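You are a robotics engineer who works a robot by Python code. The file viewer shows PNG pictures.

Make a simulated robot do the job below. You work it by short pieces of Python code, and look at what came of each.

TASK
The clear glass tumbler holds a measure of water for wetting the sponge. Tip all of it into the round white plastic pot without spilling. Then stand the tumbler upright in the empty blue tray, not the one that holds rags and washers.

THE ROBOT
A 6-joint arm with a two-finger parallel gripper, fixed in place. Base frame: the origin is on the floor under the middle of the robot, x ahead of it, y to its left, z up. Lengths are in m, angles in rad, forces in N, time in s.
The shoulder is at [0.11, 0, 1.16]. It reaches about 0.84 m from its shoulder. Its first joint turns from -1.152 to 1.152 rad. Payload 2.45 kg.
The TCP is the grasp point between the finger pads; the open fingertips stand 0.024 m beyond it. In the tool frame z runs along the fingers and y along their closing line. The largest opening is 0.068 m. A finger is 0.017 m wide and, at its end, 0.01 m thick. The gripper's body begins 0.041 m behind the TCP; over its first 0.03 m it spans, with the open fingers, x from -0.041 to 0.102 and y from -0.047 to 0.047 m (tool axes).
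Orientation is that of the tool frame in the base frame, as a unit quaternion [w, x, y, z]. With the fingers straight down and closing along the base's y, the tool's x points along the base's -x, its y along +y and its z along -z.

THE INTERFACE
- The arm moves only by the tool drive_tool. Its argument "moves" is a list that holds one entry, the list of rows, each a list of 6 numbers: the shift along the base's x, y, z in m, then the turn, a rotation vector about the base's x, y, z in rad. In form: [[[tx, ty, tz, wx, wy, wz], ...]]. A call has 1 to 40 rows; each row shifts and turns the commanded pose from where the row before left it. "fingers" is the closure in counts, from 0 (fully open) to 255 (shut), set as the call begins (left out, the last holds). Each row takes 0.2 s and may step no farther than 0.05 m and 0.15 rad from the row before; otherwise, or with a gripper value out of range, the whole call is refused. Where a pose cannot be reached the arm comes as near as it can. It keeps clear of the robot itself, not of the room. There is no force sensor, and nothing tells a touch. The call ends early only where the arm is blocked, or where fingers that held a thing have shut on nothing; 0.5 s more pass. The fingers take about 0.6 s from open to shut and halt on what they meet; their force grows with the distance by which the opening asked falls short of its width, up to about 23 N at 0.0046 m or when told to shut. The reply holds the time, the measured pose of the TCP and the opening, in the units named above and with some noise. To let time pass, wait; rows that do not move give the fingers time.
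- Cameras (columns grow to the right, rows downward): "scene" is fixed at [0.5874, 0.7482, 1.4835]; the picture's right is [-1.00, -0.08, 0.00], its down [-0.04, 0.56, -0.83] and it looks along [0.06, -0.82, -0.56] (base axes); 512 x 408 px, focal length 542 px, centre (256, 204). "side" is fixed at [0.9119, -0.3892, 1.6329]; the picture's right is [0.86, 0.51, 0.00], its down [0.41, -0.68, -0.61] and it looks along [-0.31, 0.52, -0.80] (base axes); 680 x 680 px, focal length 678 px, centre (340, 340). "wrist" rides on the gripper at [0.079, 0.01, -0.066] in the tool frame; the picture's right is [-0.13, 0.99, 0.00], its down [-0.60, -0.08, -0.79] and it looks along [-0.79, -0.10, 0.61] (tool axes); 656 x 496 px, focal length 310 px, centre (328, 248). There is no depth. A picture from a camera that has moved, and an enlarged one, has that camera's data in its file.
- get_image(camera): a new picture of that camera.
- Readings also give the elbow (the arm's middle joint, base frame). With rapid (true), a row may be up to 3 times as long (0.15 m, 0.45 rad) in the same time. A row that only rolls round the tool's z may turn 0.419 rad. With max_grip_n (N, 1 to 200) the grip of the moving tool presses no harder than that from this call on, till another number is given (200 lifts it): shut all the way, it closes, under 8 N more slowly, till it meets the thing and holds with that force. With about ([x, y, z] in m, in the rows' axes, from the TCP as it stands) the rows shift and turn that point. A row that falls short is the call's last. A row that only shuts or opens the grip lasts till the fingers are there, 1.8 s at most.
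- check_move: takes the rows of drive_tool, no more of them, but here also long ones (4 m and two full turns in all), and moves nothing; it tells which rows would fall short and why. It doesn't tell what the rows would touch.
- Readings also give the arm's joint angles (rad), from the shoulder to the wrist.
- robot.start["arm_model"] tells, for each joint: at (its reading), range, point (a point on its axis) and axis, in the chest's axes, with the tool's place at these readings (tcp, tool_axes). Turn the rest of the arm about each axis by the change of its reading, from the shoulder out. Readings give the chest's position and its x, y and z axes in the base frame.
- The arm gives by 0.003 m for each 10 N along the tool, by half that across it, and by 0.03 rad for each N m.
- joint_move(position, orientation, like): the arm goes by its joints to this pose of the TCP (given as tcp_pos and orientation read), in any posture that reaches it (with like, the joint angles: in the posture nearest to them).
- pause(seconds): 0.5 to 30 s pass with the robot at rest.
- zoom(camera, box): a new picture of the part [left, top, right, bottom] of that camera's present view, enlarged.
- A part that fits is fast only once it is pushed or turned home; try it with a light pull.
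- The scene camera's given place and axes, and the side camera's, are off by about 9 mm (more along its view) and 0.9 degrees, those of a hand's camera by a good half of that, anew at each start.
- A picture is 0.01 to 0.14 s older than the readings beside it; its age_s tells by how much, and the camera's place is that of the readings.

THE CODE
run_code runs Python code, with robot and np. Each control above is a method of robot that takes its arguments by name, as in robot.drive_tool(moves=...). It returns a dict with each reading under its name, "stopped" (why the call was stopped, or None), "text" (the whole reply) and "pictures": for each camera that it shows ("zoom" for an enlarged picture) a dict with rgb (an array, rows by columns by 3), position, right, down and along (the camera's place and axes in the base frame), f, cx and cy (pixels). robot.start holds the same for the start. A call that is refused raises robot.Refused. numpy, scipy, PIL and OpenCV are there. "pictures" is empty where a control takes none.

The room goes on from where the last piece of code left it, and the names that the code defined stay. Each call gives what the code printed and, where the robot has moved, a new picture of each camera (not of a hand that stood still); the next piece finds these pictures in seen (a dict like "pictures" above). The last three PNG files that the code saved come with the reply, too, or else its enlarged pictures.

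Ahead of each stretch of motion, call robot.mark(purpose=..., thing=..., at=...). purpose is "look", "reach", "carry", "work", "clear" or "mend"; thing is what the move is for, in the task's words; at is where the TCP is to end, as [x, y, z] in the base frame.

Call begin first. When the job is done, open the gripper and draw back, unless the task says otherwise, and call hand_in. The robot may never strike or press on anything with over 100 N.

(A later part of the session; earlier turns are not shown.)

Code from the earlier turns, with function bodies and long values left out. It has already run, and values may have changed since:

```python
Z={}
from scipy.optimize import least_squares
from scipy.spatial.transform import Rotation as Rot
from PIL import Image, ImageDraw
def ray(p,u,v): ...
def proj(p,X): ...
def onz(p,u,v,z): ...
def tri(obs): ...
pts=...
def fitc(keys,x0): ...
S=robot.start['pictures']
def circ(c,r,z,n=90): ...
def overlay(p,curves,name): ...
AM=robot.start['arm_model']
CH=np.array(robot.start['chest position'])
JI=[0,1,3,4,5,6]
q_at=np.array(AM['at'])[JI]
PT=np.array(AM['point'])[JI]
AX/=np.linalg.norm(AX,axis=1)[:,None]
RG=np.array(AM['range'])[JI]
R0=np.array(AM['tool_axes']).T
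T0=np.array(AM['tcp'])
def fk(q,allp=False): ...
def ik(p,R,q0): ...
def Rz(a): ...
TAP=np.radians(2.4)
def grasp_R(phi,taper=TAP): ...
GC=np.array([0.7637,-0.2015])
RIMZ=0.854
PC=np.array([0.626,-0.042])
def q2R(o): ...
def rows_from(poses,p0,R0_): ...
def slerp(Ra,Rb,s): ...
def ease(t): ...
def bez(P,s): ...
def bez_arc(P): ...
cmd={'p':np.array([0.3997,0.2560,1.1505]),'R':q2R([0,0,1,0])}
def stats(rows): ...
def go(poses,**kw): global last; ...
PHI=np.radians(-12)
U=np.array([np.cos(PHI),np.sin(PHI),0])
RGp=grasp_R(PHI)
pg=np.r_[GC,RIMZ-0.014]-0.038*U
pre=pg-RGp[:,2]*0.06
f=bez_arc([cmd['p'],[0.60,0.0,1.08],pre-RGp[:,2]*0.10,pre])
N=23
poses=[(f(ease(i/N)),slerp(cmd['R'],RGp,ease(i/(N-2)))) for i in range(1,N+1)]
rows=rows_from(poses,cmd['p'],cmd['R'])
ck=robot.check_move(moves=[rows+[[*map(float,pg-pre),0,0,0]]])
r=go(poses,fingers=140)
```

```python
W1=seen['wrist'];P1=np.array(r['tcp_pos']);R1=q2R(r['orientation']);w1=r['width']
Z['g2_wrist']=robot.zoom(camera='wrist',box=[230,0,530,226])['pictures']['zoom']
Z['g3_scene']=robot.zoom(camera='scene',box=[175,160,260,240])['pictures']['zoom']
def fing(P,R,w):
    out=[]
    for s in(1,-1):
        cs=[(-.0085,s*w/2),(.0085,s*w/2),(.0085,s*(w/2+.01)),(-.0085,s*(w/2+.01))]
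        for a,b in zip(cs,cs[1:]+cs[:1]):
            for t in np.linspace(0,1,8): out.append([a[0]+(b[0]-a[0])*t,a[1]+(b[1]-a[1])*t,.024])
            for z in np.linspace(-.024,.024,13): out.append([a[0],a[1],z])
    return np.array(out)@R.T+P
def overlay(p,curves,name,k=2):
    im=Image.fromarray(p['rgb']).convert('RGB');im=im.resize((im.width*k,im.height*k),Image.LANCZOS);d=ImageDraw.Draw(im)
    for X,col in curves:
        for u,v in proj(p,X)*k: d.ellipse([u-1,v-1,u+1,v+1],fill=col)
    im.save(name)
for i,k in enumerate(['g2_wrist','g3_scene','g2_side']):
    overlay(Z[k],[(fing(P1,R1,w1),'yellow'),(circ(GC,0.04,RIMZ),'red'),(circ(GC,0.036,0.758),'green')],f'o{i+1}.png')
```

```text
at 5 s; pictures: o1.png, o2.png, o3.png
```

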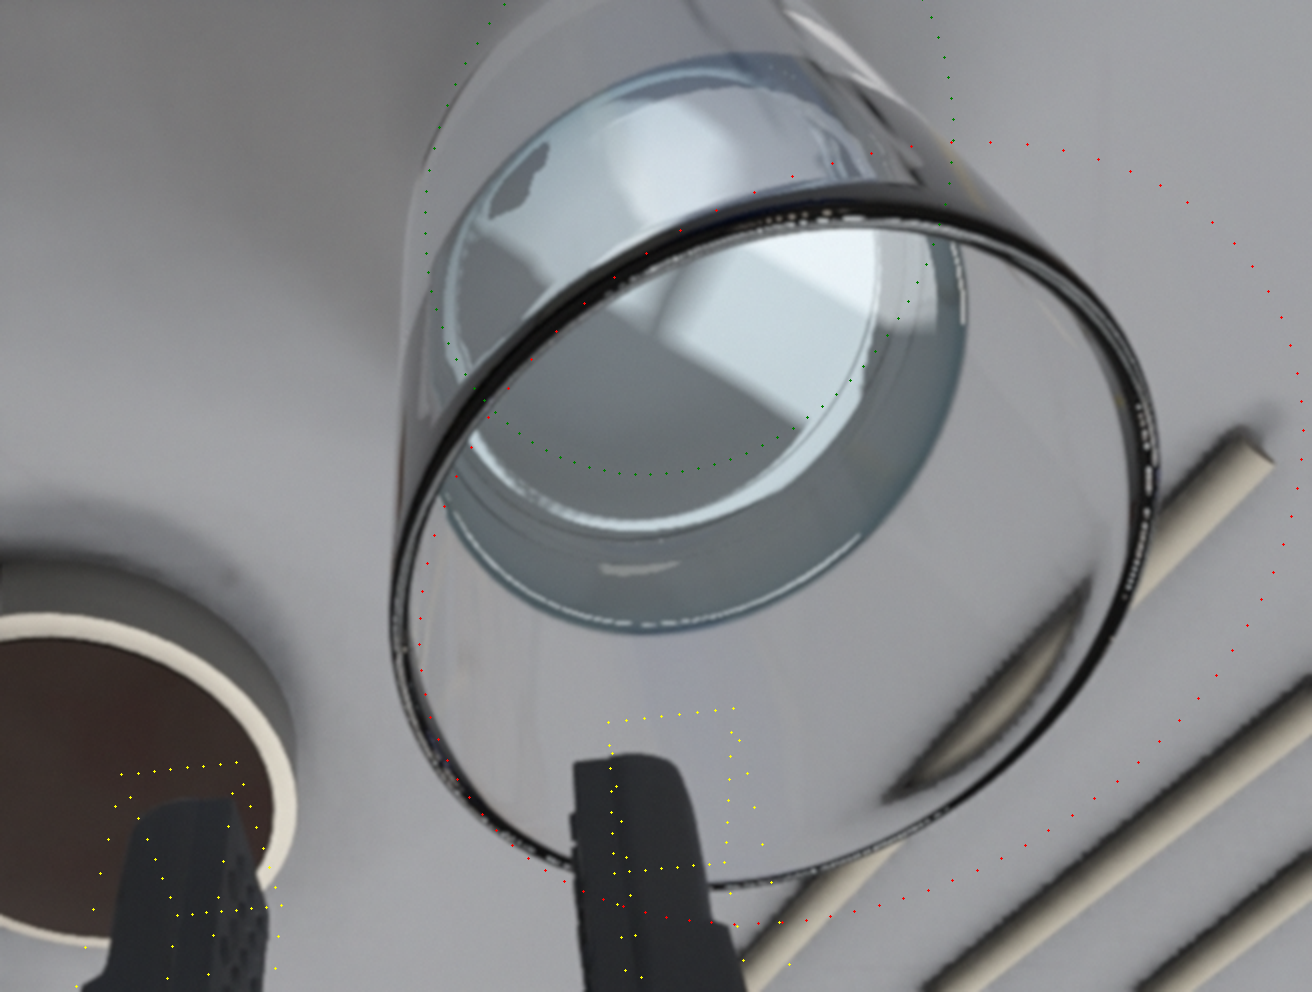

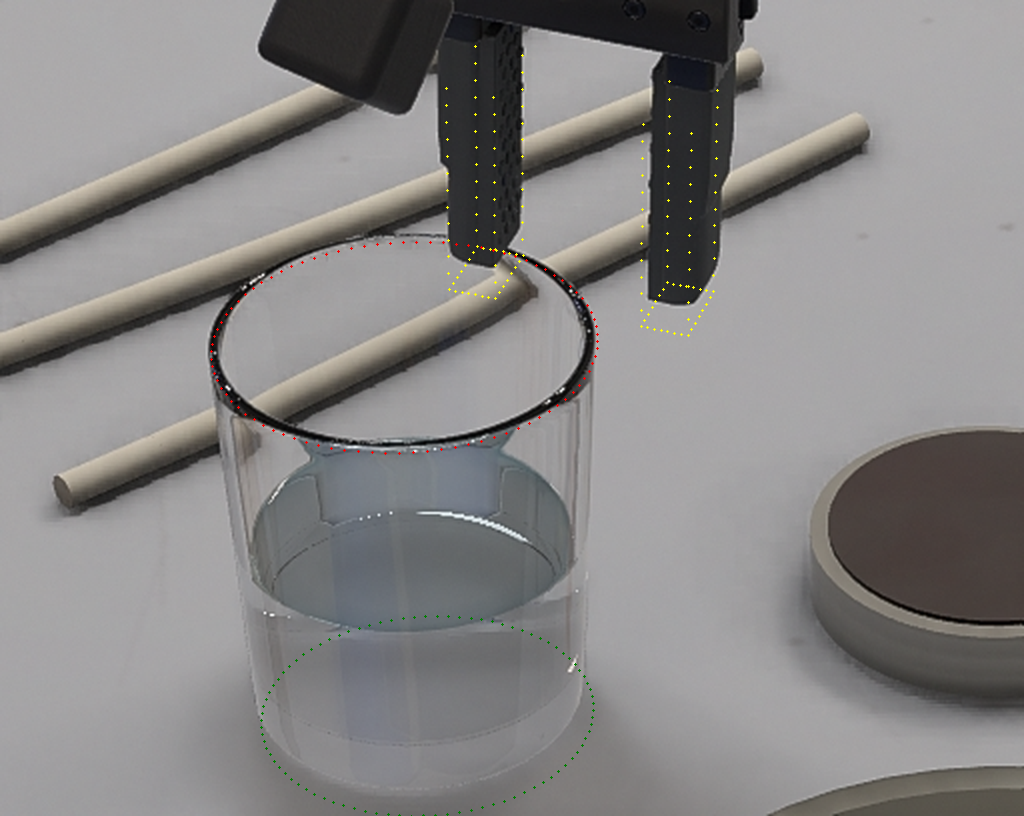

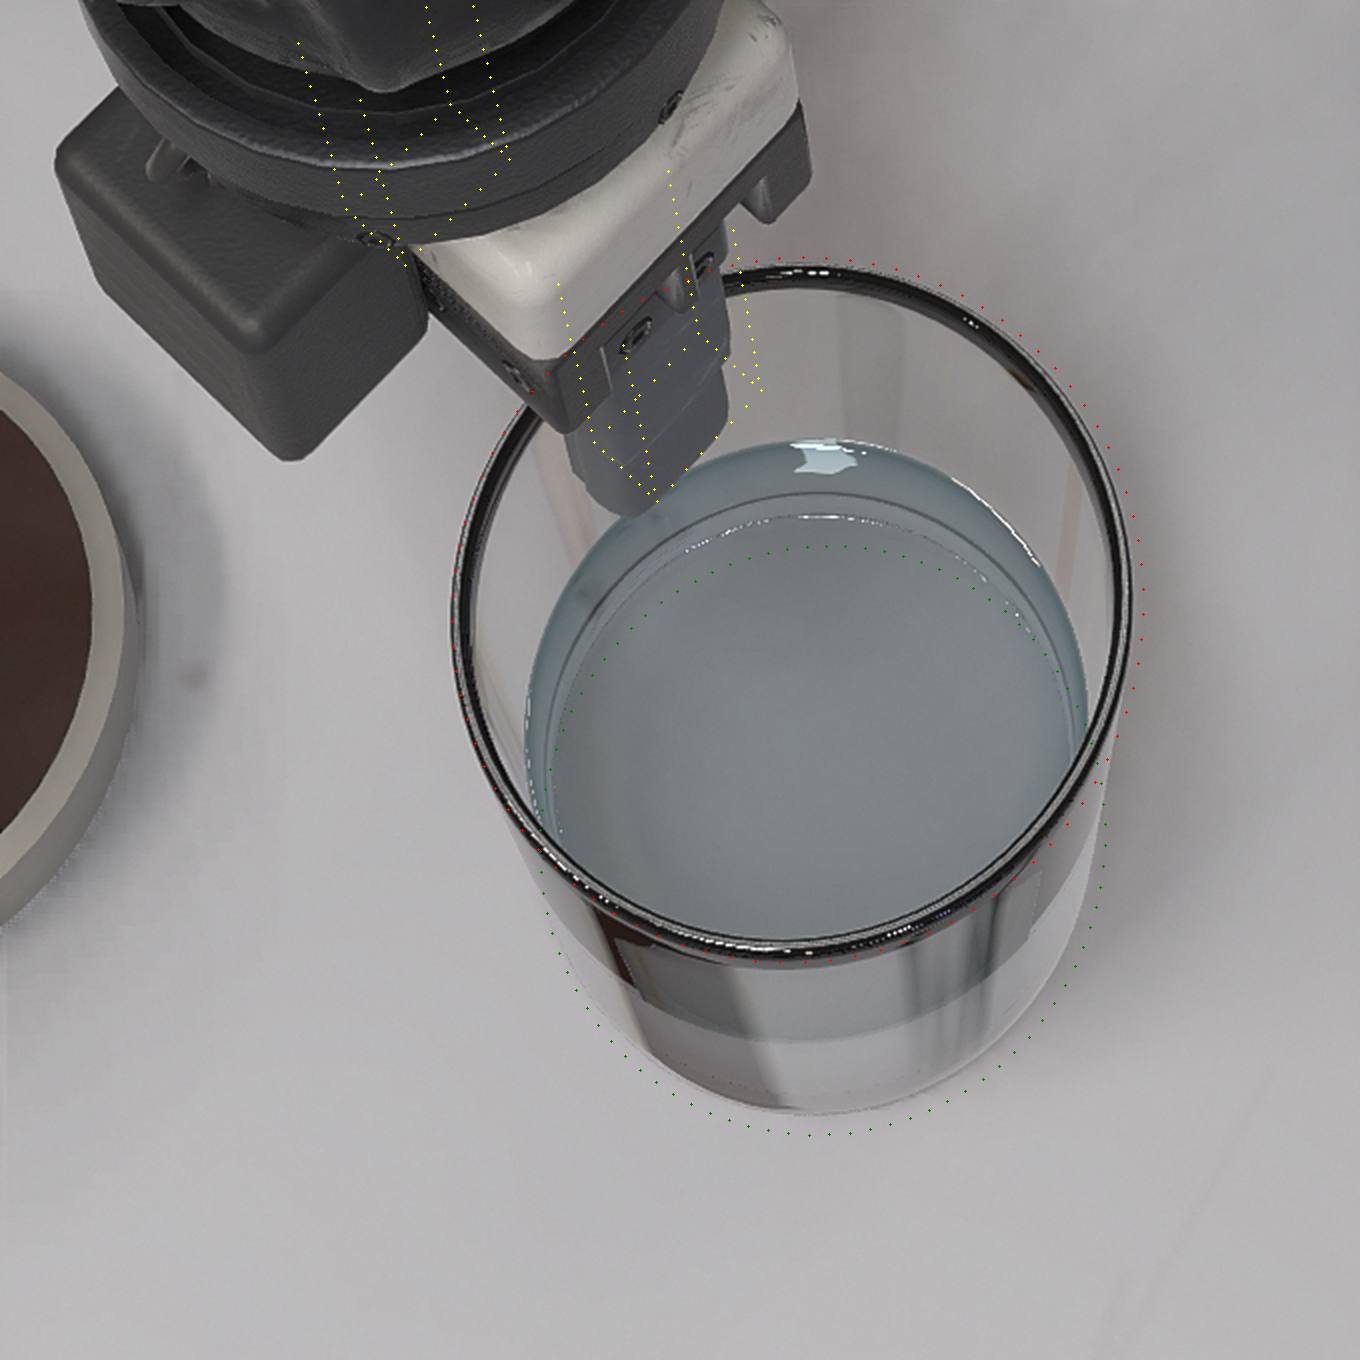

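```python
P0=np.array(robot.start['tcp_pos']);R0s=q2R(robot.start['orientation']);w0=0.0683
Z['W0']=S['wrist'];Z['S0_scene']=S['scene'];Z['S0_side']=S['side'];Z['W1']=W1
camof={k:('scene' if 'scene' in k else 'side' if 'side' in k else 'wrist') for k in Z}
toolR={k:R0s for k in Z if camof[k]=='wrist'};toolR['W1']=toolR['g2_wrist']=R1
def corr(p,cam,x,Rt=None):
    i={'scene':0,'side':6,'wrist':12}[cam];dt=x[i:i+3];dw=x[i+3:i+6]
    if cam=='wrist': dt=Rt@dt;dw=Rt@dw
    D=Rot.from_rotvec(dw).as_matrix();o=dict(p);o['position']=np.array(p['position'])+dt
    for a in('right','down','along'):o[a]=D@np.array(p[a])
    return o
def tp(P,R,x,y,z=.024): return P+R@np.array([x,y,z])
a=.0085
known=[('g2_wrist',tp(P1,R1,a,w1/2),573/2,762/2,.0005),('g2_wrist',tp(P1,R1,a,-w1/2),232/2,797/2,.0005),
('W0',tp(P0,R0s,a,w0/2),815/2,340/2,.0005),('W0',tp(P0,R0s,a,-w0/2),484/2,376/2,.0005),
('g3_scene',tp(P1,R1,a,-w1/2),648/2,298/2,.001),('g3_scene',tp(P1,R1,a,w1/2),497/2,266/2,.001),('g3_scene',tp(P1,R1,-a,w1/2),521/2,228/2,.001),
('g2_side',tp(P1,R1,-a,w1/2+.01),628/2,522/2,.001),('g2_side',tp(P1,R1,a,w1/2+.01),732/2,418/2,.001),
('h_side',tp(P0,R0s,-a,w0/2),468,417,.001),('h_side',tp(P0,R0s,a,w0/2),411,402,.001),('h_side',tp(P0,R0s,-a,-w0/2),297,563,.001),
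('h_scene',tp(P0,R0s,-a,-w0/2),346,246,.001),('h_scene',tp(P0,R0s,a,-w0/2),386,248,.001),('h_scene',tp(P0,R0s,-a,w0/2+.01),386,366,.0015),('h_scene',tp(P0,R0s,a,w0/2+.01),434,369,.0015)]
pts['g2_wrist']=[(u/2,v/2) for u,v in [(389,630),(420,750),(500,838),(750,889),(950,812),(1115,640),(1160,470),(1100,295),(850,200),(620,262),(470,400)]]
pts['d_W1']=[(197,172),(299,183),(236,139)]
circles={'g':[(k,pts[k]) for k in('g_side','g_scene','g_wrist','g2_wrist')],'p':[(k,pts[k]) for k in('p_side','p_scene','p_wrist')]+[('W1',[(5,54),(60,42),(101,3)])]}
free=[[('S0_side',691/2,772/2),('S0_scene',523/2,688/2),('W0',531/2,306/2)],
[('S0_side',705/2,768/2),('S0_scene',513/2,694/2),('W0',538/2,311/2)],
[('S0_side',421/2,1191/2),('S0_scene',529/2,423/2),('W0',158/2,370/2),('W1',248,180)],
[('g_scene',92,207),('g_wrist',335,343),('g2_wrist',1260/2,453/2)],
[('S0_scene',321/2,392/2),('W1',568,135)],[('S0_scene',303/2,379/2),('W1',596,151)],
[('S0_side',31,539),('h_scene',134,232),('W1',90,274)]]
x0=np.r_[np.zeros(18),GC,RIMZ,.04,PC,.81,.08,np.concatenate([tri([(Z[k],u,v) for k,u,v in o])[0] for o in free])]
def res(x):
    C={k:corr(Z[k],camof[k],x,toolR.get(k)) for k in camof}
    r=list(x[:18]/np.r_[[.007]*3,[.011]*3,[.007]*3,[.011]*3,[.004]*3,[.006]*3])
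    def pr(k,X,u,v,s):
        o,d=ray(C[k],u,v);r.extend(np.cross(X-o,d)/s)
    for k,X,u,v,s in known: pr(k,X,u,v,s)
    for nm,i in(('g',18),('p',22)):
        for k,ps in circles[nm]:
            for u,v in ps:
                P=onz(C[k],u,v,x[i+2]);r.append((np.hypot(*(P[:2]-x[i:i+2]))-x[i+3])/.0008)
    for j,o in enumerate(free):
        for k,u,v in o: pr(k,x[26+3*j:29+3*j],u,v,.002)
    return np.array(r)
sol=least_squares(res,x0,loss='soft_l1',x_scale=0.001);X=sol.x
sd=np.sqrt(np.diag(np.linalg.inv(sol.jac.T@sol.jac)))
np.set_printoptions(suppress=True,linewidth=160)
print(X[:18].reshape(3,6).round(4));print('glass',X[18:22].round(4),sd[18:22].round(4));print('pot',X[22:26].round(4),sd[22:26].round(4));print(X[26:].reshape(-1,3).round(4));print(sol.fun.round(1))
```

```text
[[ 0.0064 -0.0068 -0.0002  0.008   0.0113  0.0012]
 [ 0.0028  0.0012  0.0016  0.002   0.0027 -0.0039]
 [ 0.0125  0.0023 -0.0095 -0.0052 -0.0046 -0.0035]]
glass [ 0.7634 -0.1974  0.8499  0.0401] [0.0004 0.0006 0.0008 0.0002]
pot [ 0.6254 -0.0379  0.8088  0.0807] [0.0006 0.0005 0.0008 0.0003]
[[ 0.6254  0.1185  0.758 ]
 [ 0.6327  0.1252  0.7583]
 [ 0.6423 -0.2463  0.7727]
 [ 0.851  -0.255   0.7713]
 [ 0.8927 -0.2989  0.7665]
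 [ 0.921  -0.3268  0.7647]
 [ 0.3942 -0.3068  0.7662]]
[ 0.9 -1.  -0.   0.7  1.   0.1  0.4  0.2  0.2  0.2  0.2 -0.4  3.1  0.6 -2.4 -0.9 -0.8 -0.6  0.2 -0.4  0.3  0.9  1.5 -1.5  1.5 -0.7  1.1  0.3 -1.   0.7  0.6
  0.7 -1.   0.2  0.1 -0.2  1.3 -0.1  0.5  0.3  0.7  0.1 -0.3  0.3  0.1  0.3  0.2 -0.1 -0.4 -0.6 -0.4 -0.5  0.3  0.8 -0.   0.4 -0.6 -0.1  0.1 -0.1 -0.1 -0.5
  0.7  0.  -0.3  0.3  0.2 -0.5 -0.3  0.2 -0.1 -0.2 -0.   0.5  0.7 -0.  -0.1 -0.8 -0.7  1.2  1.8  0.5 -0.1 -0.1  0.   0.3 -0.3 -0.5 -0.8 -0.2 -0.1  0.5 -0.1
  0.6 -0.2  0.2 -0.6  0.6  0.8  0.1 -0.1 -0.4 -0.2  0.5  0.2 -0.6 -0.1 -1.5  0.1  0.1 -0.4  0.4 -0.6  0.1  0.3 -0.   0.2 -0.2  0.4 -0.6  0.5  0.2  0.  -0.1
  0.3 -0.   0.1 -0.3  0.  -0.2  0.2 -0.1 -0.1 -1.  -0.4  0.5 -0.   0.7 -0.8  0.6 -0.2 -0.2  2.6  0.1  0.8 -8.5 -7.6 -1.4  0.6  0.6 -0.2  0.1  0.1 -0.1 -0.1
 -0.1  0.   0.   0.  -0.  -0.  -0.   0.   0.1  0.8  0.  -0.  -0.2  0.3  0.1 -0.3  0.1]
at 5 s; pictures: none, as the robot has not moved
```

```python
C={k:corr(Z[k],camof[k],X,toolR.get(k)) for k in camof}
GC=X[18:20].copy();RIMZ=X[20];PC=X[22:24].copy();PZ=X[24]
def axd(k,u,v):
    o,d=ray(C[k],u,v);t=np.dot(GC-o[:2],d[:2])/np.dot(d[:2],d[:2]);P=o+t*d;return round(float(np.linalg.norm(P[:2]-GC)),4),round(float(P[2]),4)
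for k,u,v in [('g3_scene',214,400),('g3_scene',236,580),('g3_scene',252,700),('g3_scene',594,400),('g3_scene',587,580),('g3_scene',583,690),('g2_wrist',394,450),('g2_wrist',401,300),('g2_wrist',409,205),('g2_wrist',1000,192),('g2_wrist',900,92),('g2_wrist',830,22)]:
    print(k,u,v,axd(k,u/2,v/2))
for i,k in enumerate(['g2_wrist','g3_scene','g2_side']):
    overlay(C[k],[(fing(P1,R1,w1),'yellow'),(circ(GC,0.04,RIMZ),'red'),(circ(GC,0.035,0.760),'green'),(circ(GC,0.035,0.80),'blue')],f'o{i+1}.png')
```

```text
g3_scene 214 400 (0.0396, 0.8377)
g3_scene 236 580 (0.0378, 0.7914)
g3_scene 252 700 (0.0362, 0.7593)
g3_scene 594 400 (0.0389, 0.8331)
g3_scene 587 580 (0.0365, 0.7866)
g3_scene 583 690 (0.0349, 0.7571)
g2_wrist 394 450 (0.0383, 0.8098)
g2_wrist 401 300 (0.0361, 0.7654)
g2_wrist 409 205 (0.0337, 0.7288)
g2_wrist 1000 192 (0.0386, 0.8197)
g2_wrist 900 92 (0.0368, 0.7834)
g2_wrist 830 22 (0.0351, 0.7501)
at 5 s; pictures: o1.png, o2.png, o3.png
```

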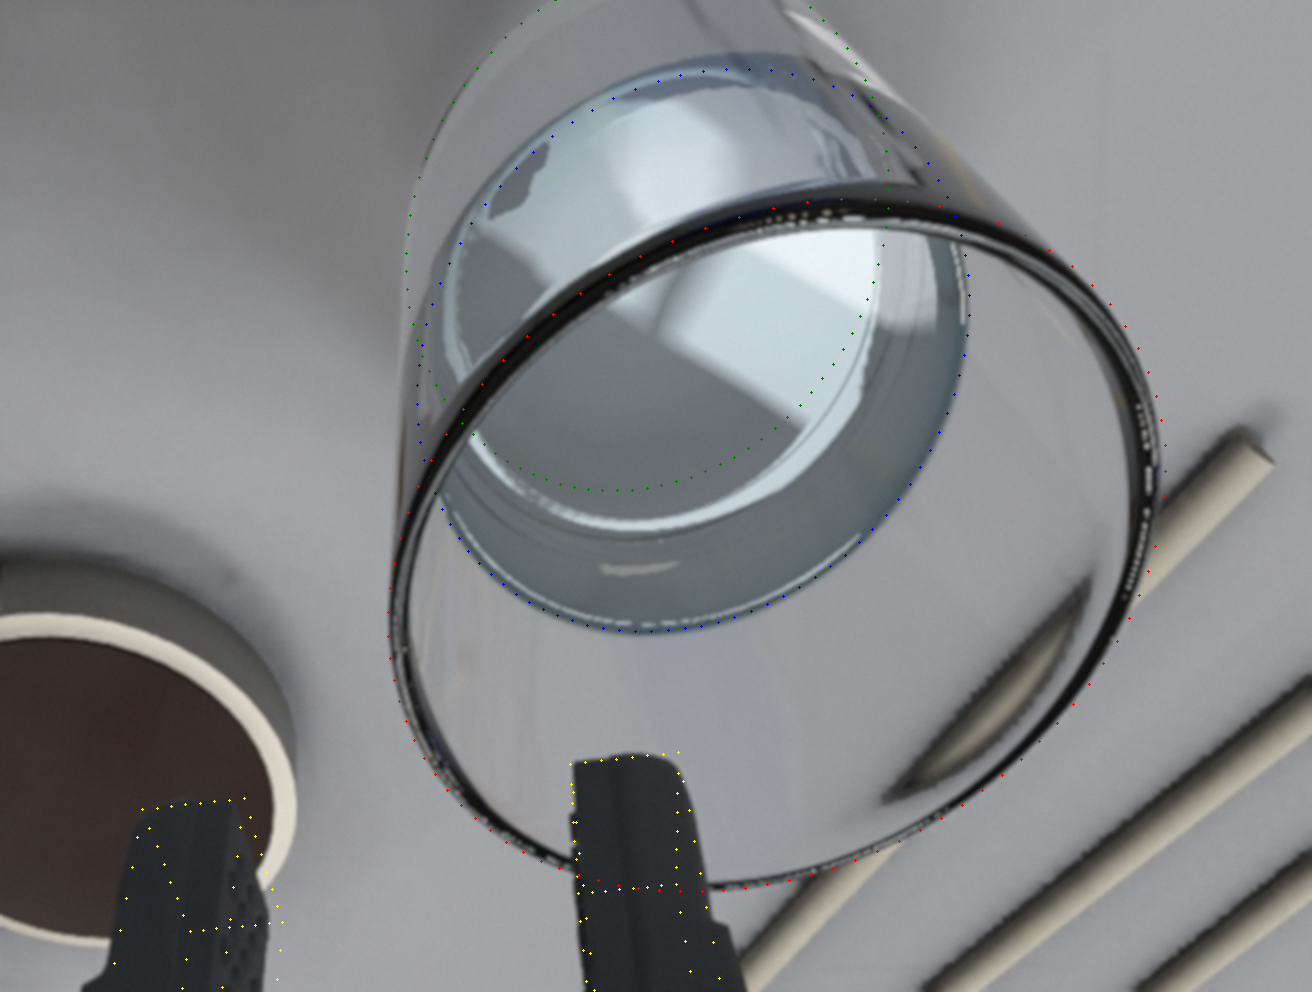

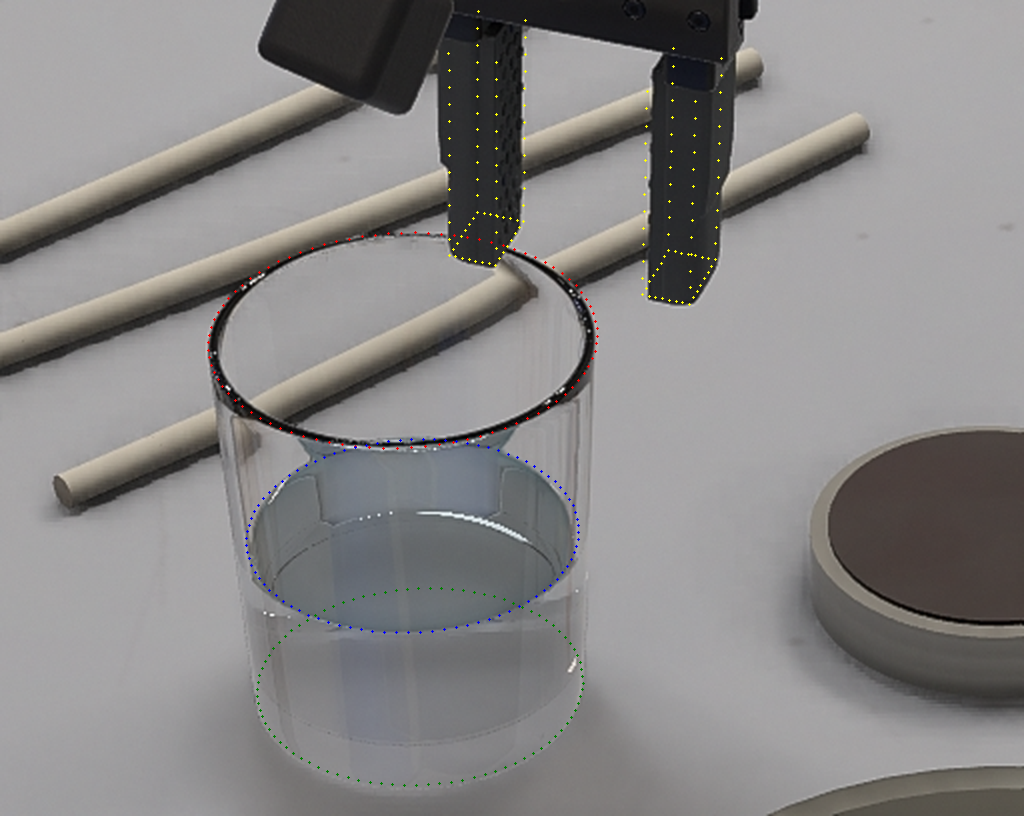

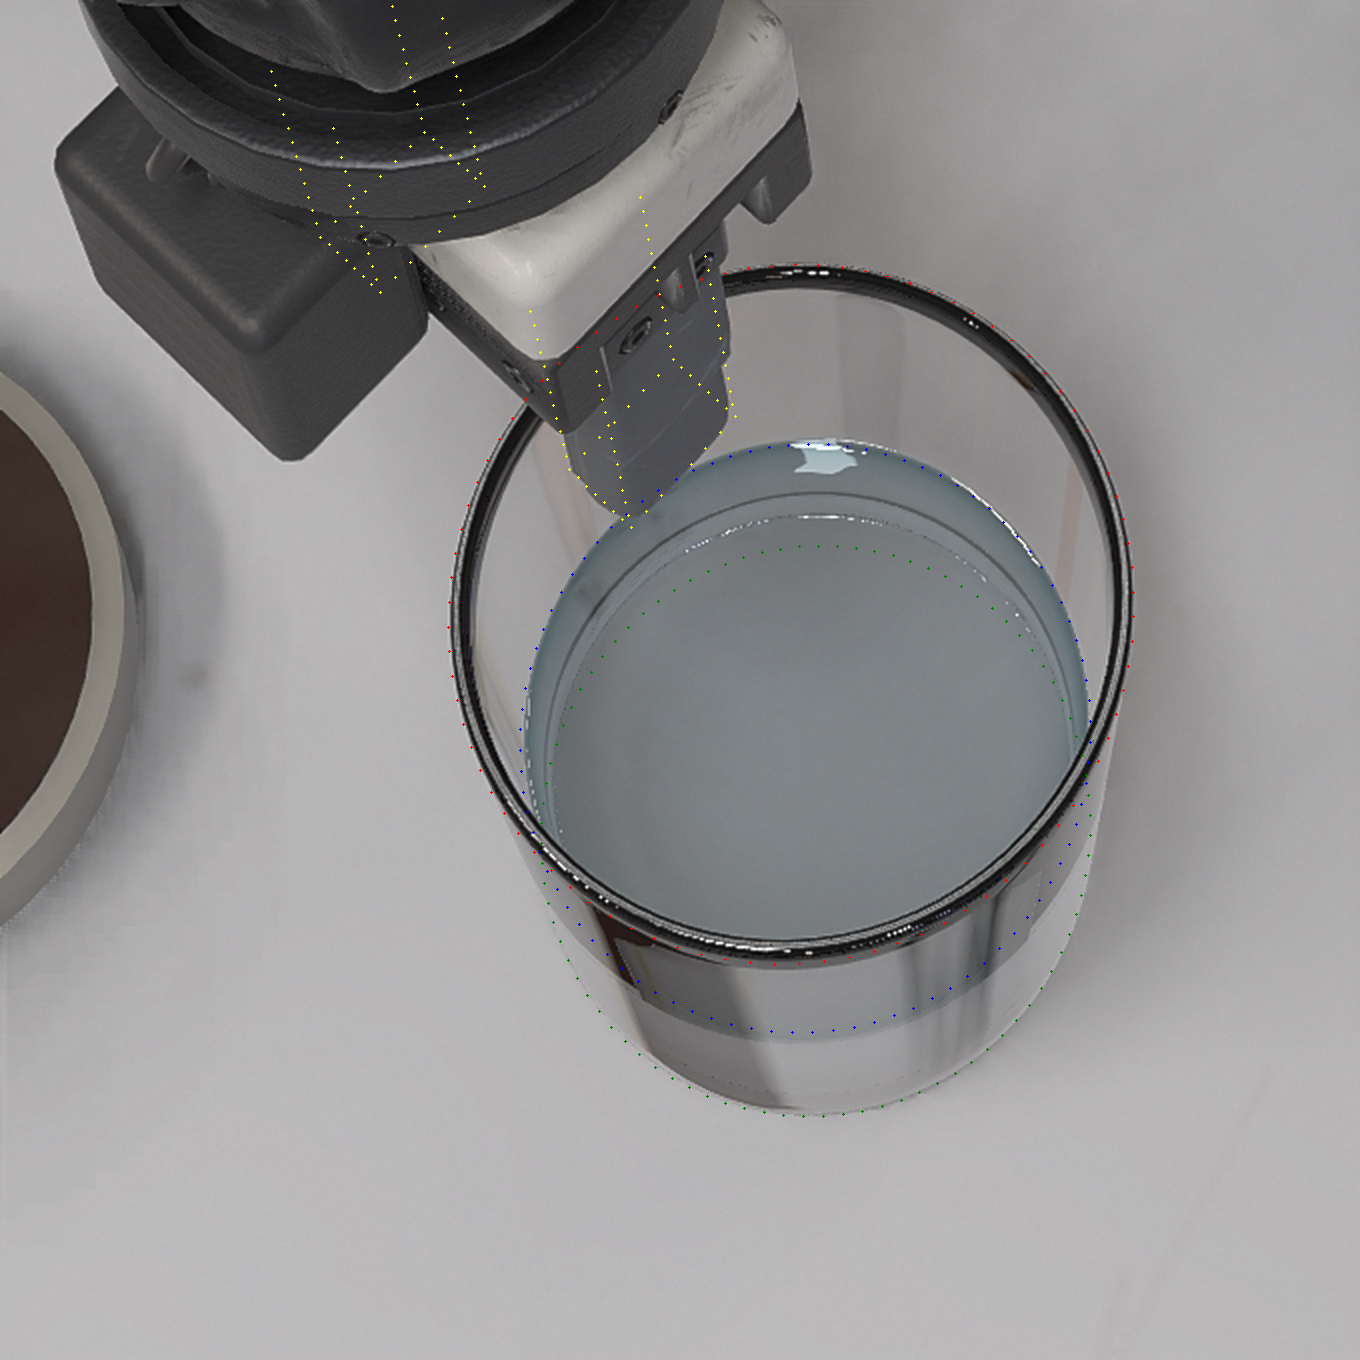

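```python
TAP=np.radians(3.0);RGp=grasp_R(PHI,TAP)
pg=np.r_[GC,RIMZ-0.0155]-0.0376*U+np.array([0,-0.0005,0])
f=bez_arc([cmd['p'],pg-RGp[:,2]*0.04,pg]);N=7
poses=[(f(ease(i/N)),slerp(cmd['R'],RGp,ease(i/N))) for i in range(1,N+1)]
ck=robot.check_move(moves=[rows_from(poses,cmd['p'],cmd['R'])]);print(ck['text'])
if 'every row' in ck['text']:
    robot.mark(purpose='reach',thing='clear glass tumbler',at=[float(v) for v in pg])
    r=go(poses)
    if r['stopped'] is None and np.linalg.norm(np.array(r['tcp_pos'])-pg)<0.003:
        Wb=r['pictures'].get('wrist')
        r=go([poses[-1]]*2,fingers=255)
        if Wb is not None: Image.fromarray(Wb['rgb']).save('before.png')
def view(c,box=None):
    p=robot.zoom(camera=c,box=box)['pictures']['zoom'] if box else robot.get_image(camera=c)['pictures'][c]
    return corr(p,c,X,q2R(last['orientation']))
P2=np.array(r['tcp_pos']);R2=q2R(r['orientation'])
cur=[(fing(P2,R2,r['width']),'yellow'),(circ(GC,0.04,RIMZ),'red'),(circ(GC,0.035,0.760),'green')]
Wg=view('wrist');overlay(Wg,cur,'o1.png');overlay(view('scene',[175,160,260,240]),cur,'o2.png')
```

```text
every row is in reach
7 rows, max step 0.0146 0.002
t: 6.8
tcp_pos: [0.7275, -0.1894, 0.8349]
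orientation: [0.018, 0.778, 0.628, 0.015]
width: 0.0311
joint angles: [0.298, 1.543, 0.0, 0.494, 0.005, 1.056, 1.484]
elbow: [0.4131, -0.0941, 1.1419]
joints allow a turn about the tool's z of: [1.396, -4.363]
chest position: [0.11, -0.0005, 1.1598]
chest axes: [[1.0, 0.0, 0.0], [0.0, 1.0, 0.0], [0.0, 0.0, 1.0]]
stopped None err [0.0009 0.0007 0.0005] [ 0.0019  0.0052 -0.0031]
2 rows, max step 0.0 0.0
t: 7.6
tcp_pos: [0.7274, -0.1893, 0.8352]
orientation: [0.019, 0.778, 0.628, 0.019]
width: 0.0046
joint angles: [0.3, 1.531, 0.0, 0.52, 0.01, 1.037, 1.48]
elbow: [0.4158, -0.093, 1.1451]
joints allow a turn about the tool's z of: [1.396, -4.363]
chest position: [0.11, -0.0005, 1.1598]
chest axes: [[1.0, 0.0, 0.0], [0.0, 1.0, 0.0], [0.0, 0.0, 1.0]]
stopped None err [0.0008 0.0008 0.0008] [ 0.0053 -0.0022 -0.003 ]
at 8 s; pictures: scene, wrist, side, o1.png, o2.png
```

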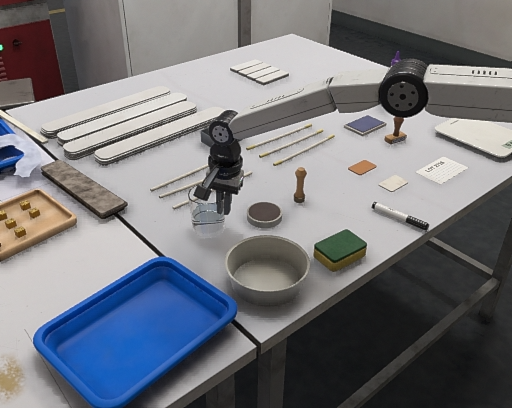

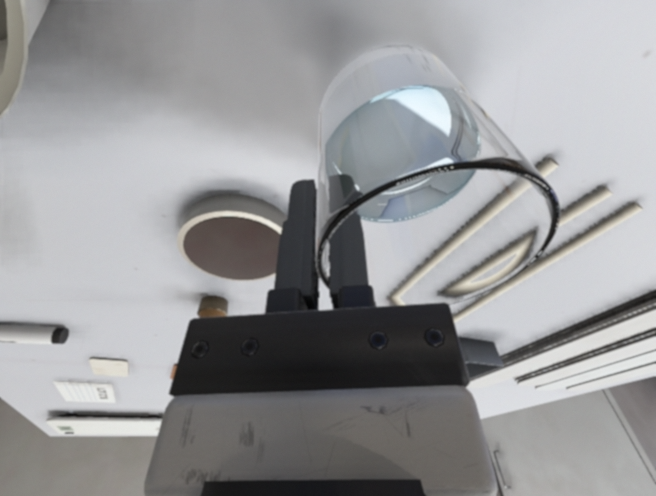

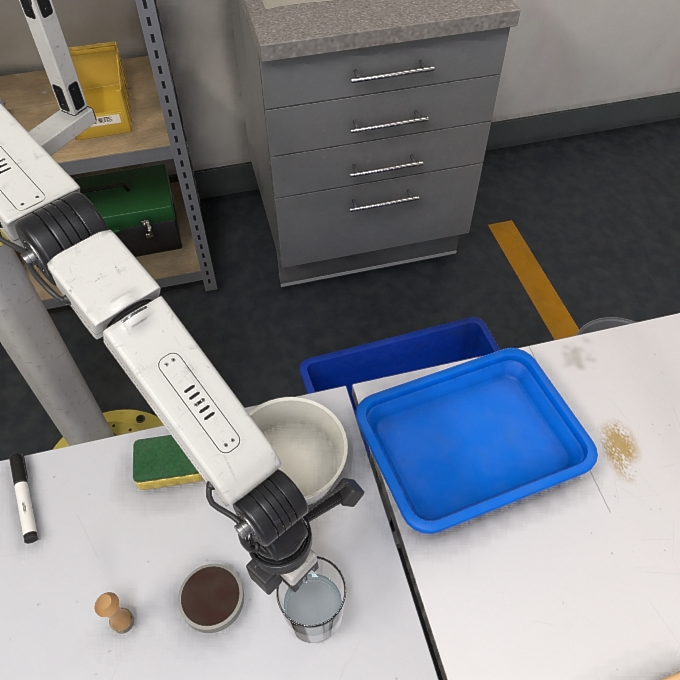

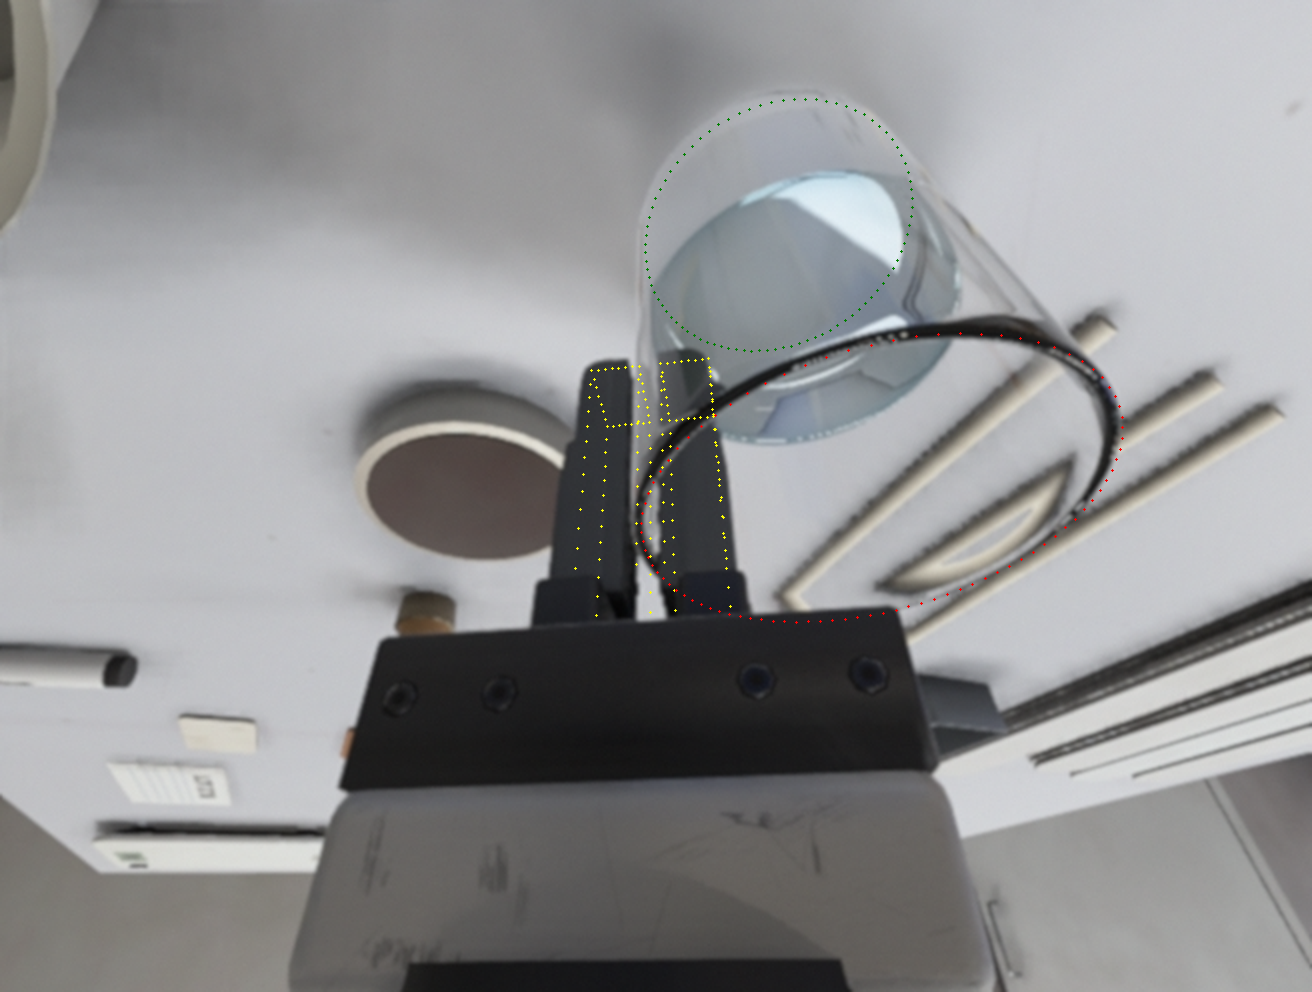

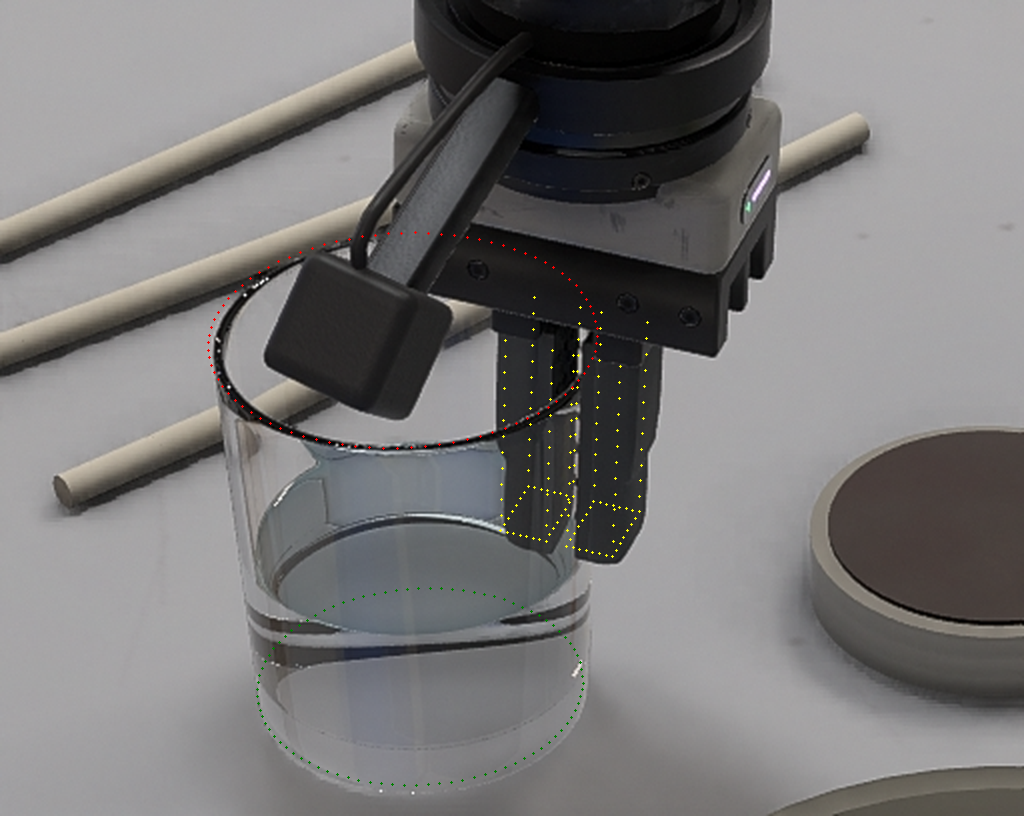

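```python
c0=np.r_[GC+[-0.001,0.0005],RIMZ]; off=pg-c0
def tool(c,spin,tilt=0.,az=0.):
    d=np.array([np.cos(az),np.sin(az),0]);Rg=Rot.from_rotvec(np.cross([0,0,1],d)*tilt).as_matrix()@Rz(spin)
    return c+Rg@off,Rg@RGp
c1=c0+[-0.008,0.006,0.065]
f=bez_arc([c0,c0+[0,0,0.04],c1]);N=7
poses=[tool(f(ease(i/N)),0) for i in range(1,N+1)]
robot.mark(purpose='carry',thing='clear glass tumbler',at=[0.66,-0.125,0.925])
r=go(poses)
def glass(r):
    P=np.array(r['tcp_pos']);R=q2R(r['orientation']);T=lambda Y:(Y-pg)@RGp@R.T+P
    return [(T(circ(c0,0.04,RIMZ)),'red'),(T(circ(c0,0.035,0.760)),'green')]
overlay(view('wrist'),glass(r),'o1.png');overlay(view('scene',[165,130,265,230]),glass(r),'o2.png')
```

```text
7 rows, max step 0.0147 0.0
t: 9.3
tcp_pos: [0.7182, -0.1838, 0.9002]
orientation: [0.019, 0.778, 0.628, 0.018]
width: 0.0046
joint angles: [0.297, 1.295, 0.0, 0.785, 0.009, 1.009, 1.484]
elbow: [0.4082, -0.0881, 1.2177]
joints allow a turn about the tool's z of: [1.396, -4.363]
chest position: [0.1101, -0.0005, 1.1598]
chest axes: [[1.0, 0.0, -0.0001], [0.0, 1.0, 0.0], [0.0001, 0.0, 1.0]]
stopped None err [-0.0004  0.0003  0.0008] [ 0.0041 -0.0007 -0.003 ]
at 9 s; pictures: scene, wrist, side, o1.png, o2.png
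```

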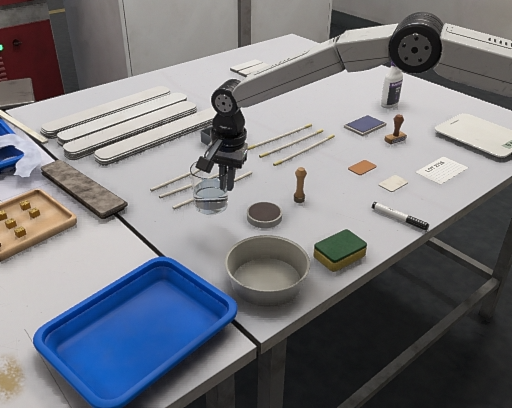

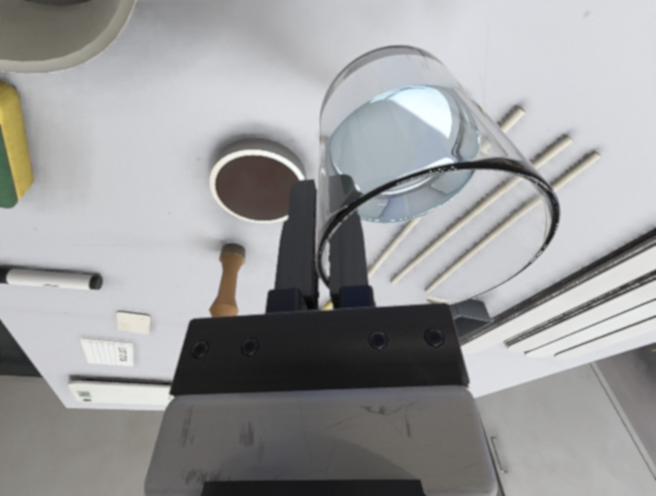

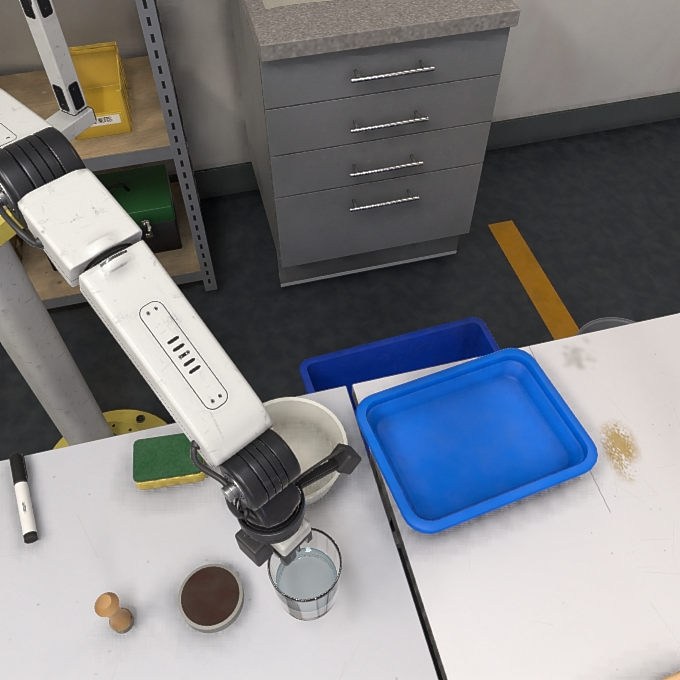

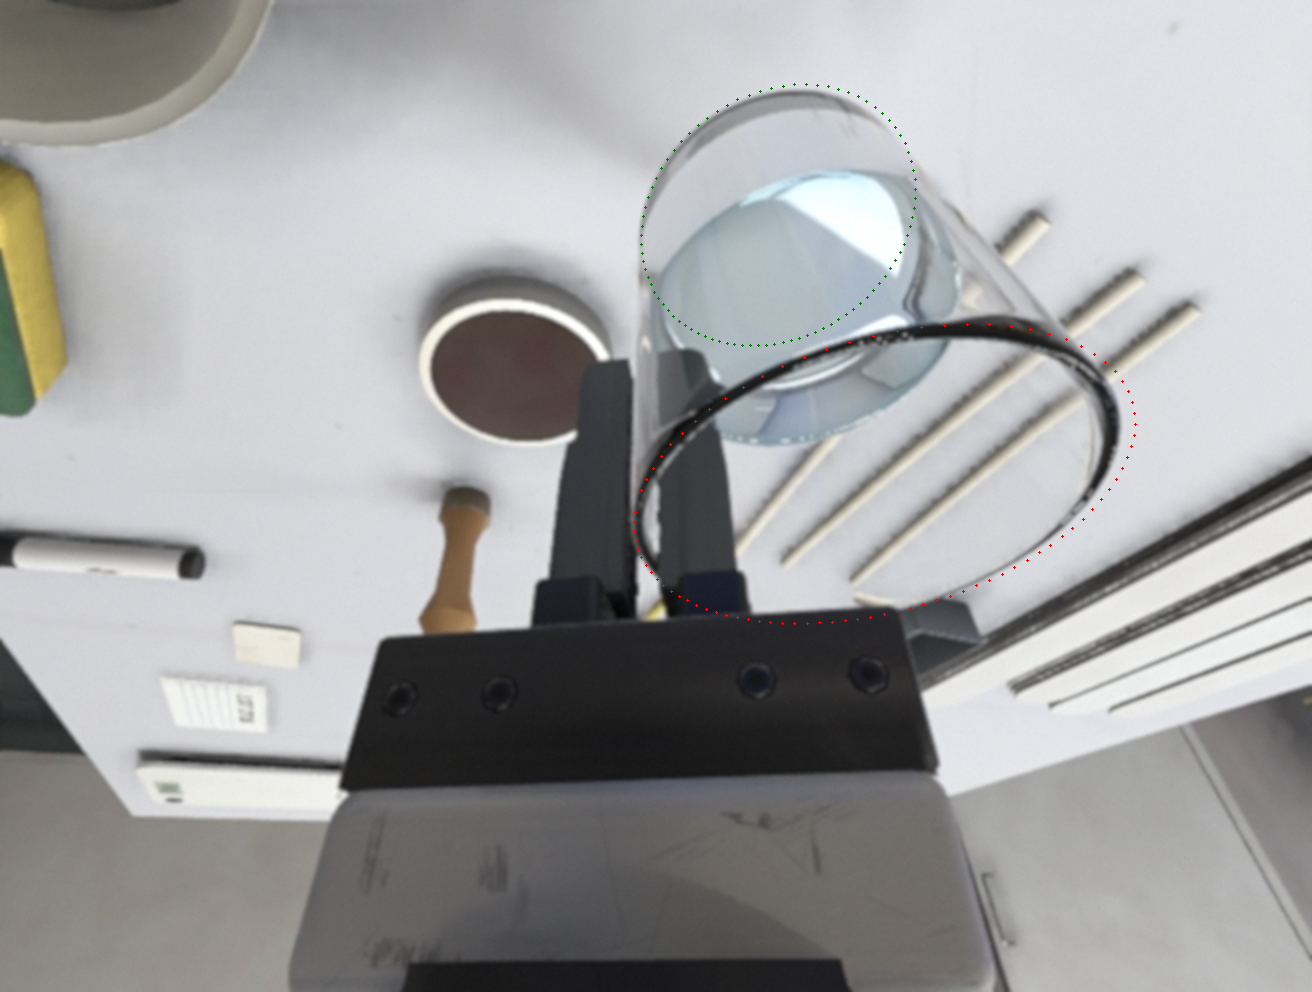

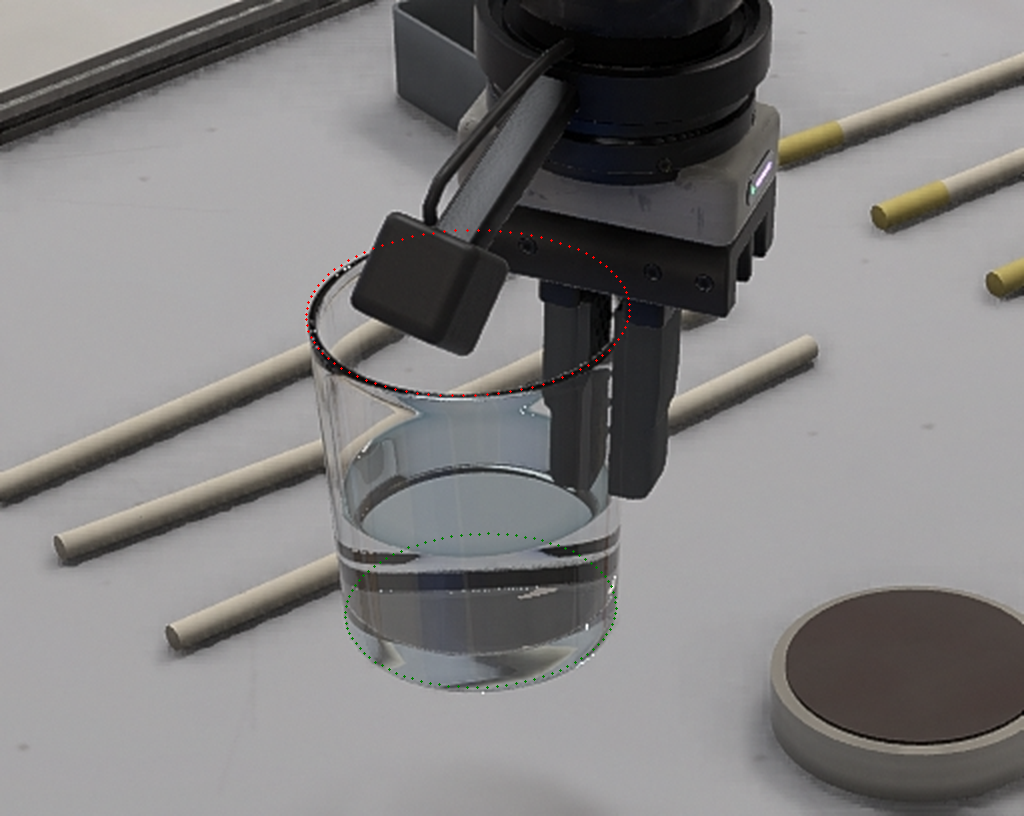

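```python
from scipy.interpolate import PchipInterpolator as PC_
AZ=np.radians(110);D=np.array([np.cos(AZ),np.sin(AZ),0]);SP=AZ-PHI
ths=[0,20,40,50,60,70,80,90,100,108]
lz=PC_(ths,[0.918,0.912,0.888,0.870,0.854,0.843,0.834,0.829,0.829,0.834])
ls=PC_(ths,[-0.06,-0.042,-0.030,-0.028,-0.027,-0.025,-0.023,-0.021,-0.019,-0.018])
def pourc(th):
    Rt=Rot.from_rotvec(np.cross([0,0,1],D)*np.radians(th)).as_matrix()
    return np.r_[PC,float(lz(th))]+float(ls(th))*D-Rt@(0.039*D)
def pour(th): return tool(pourc(th),SP,np.radians(th),AZ)
GP=np.vstack([circ(c0,0.0352+0.0048*s,0.758+0.092*s,48) for s in np.linspace(0,1,24)]+[circ(c0,rr,0.758,48) for rr in np.linspace(0.003,0.033,8)]);GPt=(GP-pg)@RGp
HPt=np.vstack([circ((0,0),0.047,z,40) for z in np.linspace(-0.041,-0.22,30)]+[[[0.11,y,z] for y in(-.02,.035) for z in(-.045,-.1)]])
from scipy.spatial import cKDTree
tr=np.array([[0.662,0.078],[0.835,0.305],[1.01,0.16],[0.832,-0.062]])
OB=cKDTree(np.vstack([circ(PC,0.081,PZ,200),circ(PC,0.076,PZ,200)]+[np.c_[np.linspace(tr[i],tr[(i+1)%4],100),np.full(100,0.798)] for i in range(4)]))
def clr(ps):
    o=[]
    for p,R in ps:
        g=GPt@R.T+p;h=HPt@R.T+p;o.append([OB.query(g)[0].min(),OB.query(h)[0].min(),g[:,2].min()-0.758,h[:,2].min()-0.758])
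    return (np.array(o).T*1000).round().astype(int)
def joints(ps):
    q=np.array(last['joint angles'])[JI];Q=[q]
    for p,R in ps:
        q,e=ik(p,R,q);Q.append(q);assert e<1e-3
    Q=np.array(Q);print('max joint speed',(np.abs(np.diff(Q,axis=0)).max(0)/0.2).round(2),'end',Q[-1].round(2))
c2=pourc(40);f=bez_arc([c1,c1+[-0.03,0.03,0.012],c2+[0.025,-0.04,0.014],c2]);N=26
carry=[]
for i in range(1,N+1):
    s=ease(i/N);sp=SP*ease(i/(N-1));carry.append(tool(f(s),sp,np.radians(40)*ease((i-11)/(N-11)),PHI+sp))
stats(rows_from(carry,cmd['p'],cmd['R']));print(clr(carry));joints(carry)
pp=[pour(t) for t in np.linspace(40,108,14)];print(clr(pp));joints(carry+pp)
print(robot.check_move(moves=[rows_from(carry+pp,cmd['p'],cmd['R'])])['text'])
```

```text
26 rows, max step 0.0054 0.138
[[ 85  83  81  78  73  69  63  57  51  44  38  32  27  23  20  17  15  13  12  12  12  13  14  15  16  16]
 [136 136 136 137 138 139 140 141 142 142 143 143 143 143 142 140 138 135 133 131 130 129 128 127 127 127]
 [ 65  66  66  67  68  69  70  71  72  73  74  74  73  71  70  68  66  64  63  62  61  61  61  62  62  62]
 [180 180 181 182 183 184 185 186 187 188 188 189 191 193 192 190 188 186 184 181 178 176 174 172 171 171]]
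max joint speed [0.14 0.11 0.26 0.62 0.21 0.67] end [ 0.06  0.97  1.5  -1.05  0.69  0.44]
[[ 16  17  16  15  15  15  16  16  18  20  24  29  35  43]
 [127 120 113 106 100  94  88  82  72  60  51  41  33  28]
 [ 62  59  56  54  54  55  58  61  66  71  70  70  71  75]
 [171 162 153 143 135 128 122 115 109 104 101  84  65  50]]
max joint speed [0.16 0.23 0.26 0.72 0.47 0.77] end [-0.24  1.44  1.31 -1.77  1.77  1.17]
every row is in reach
at 9 s; pictures: scene, wrist, side
```

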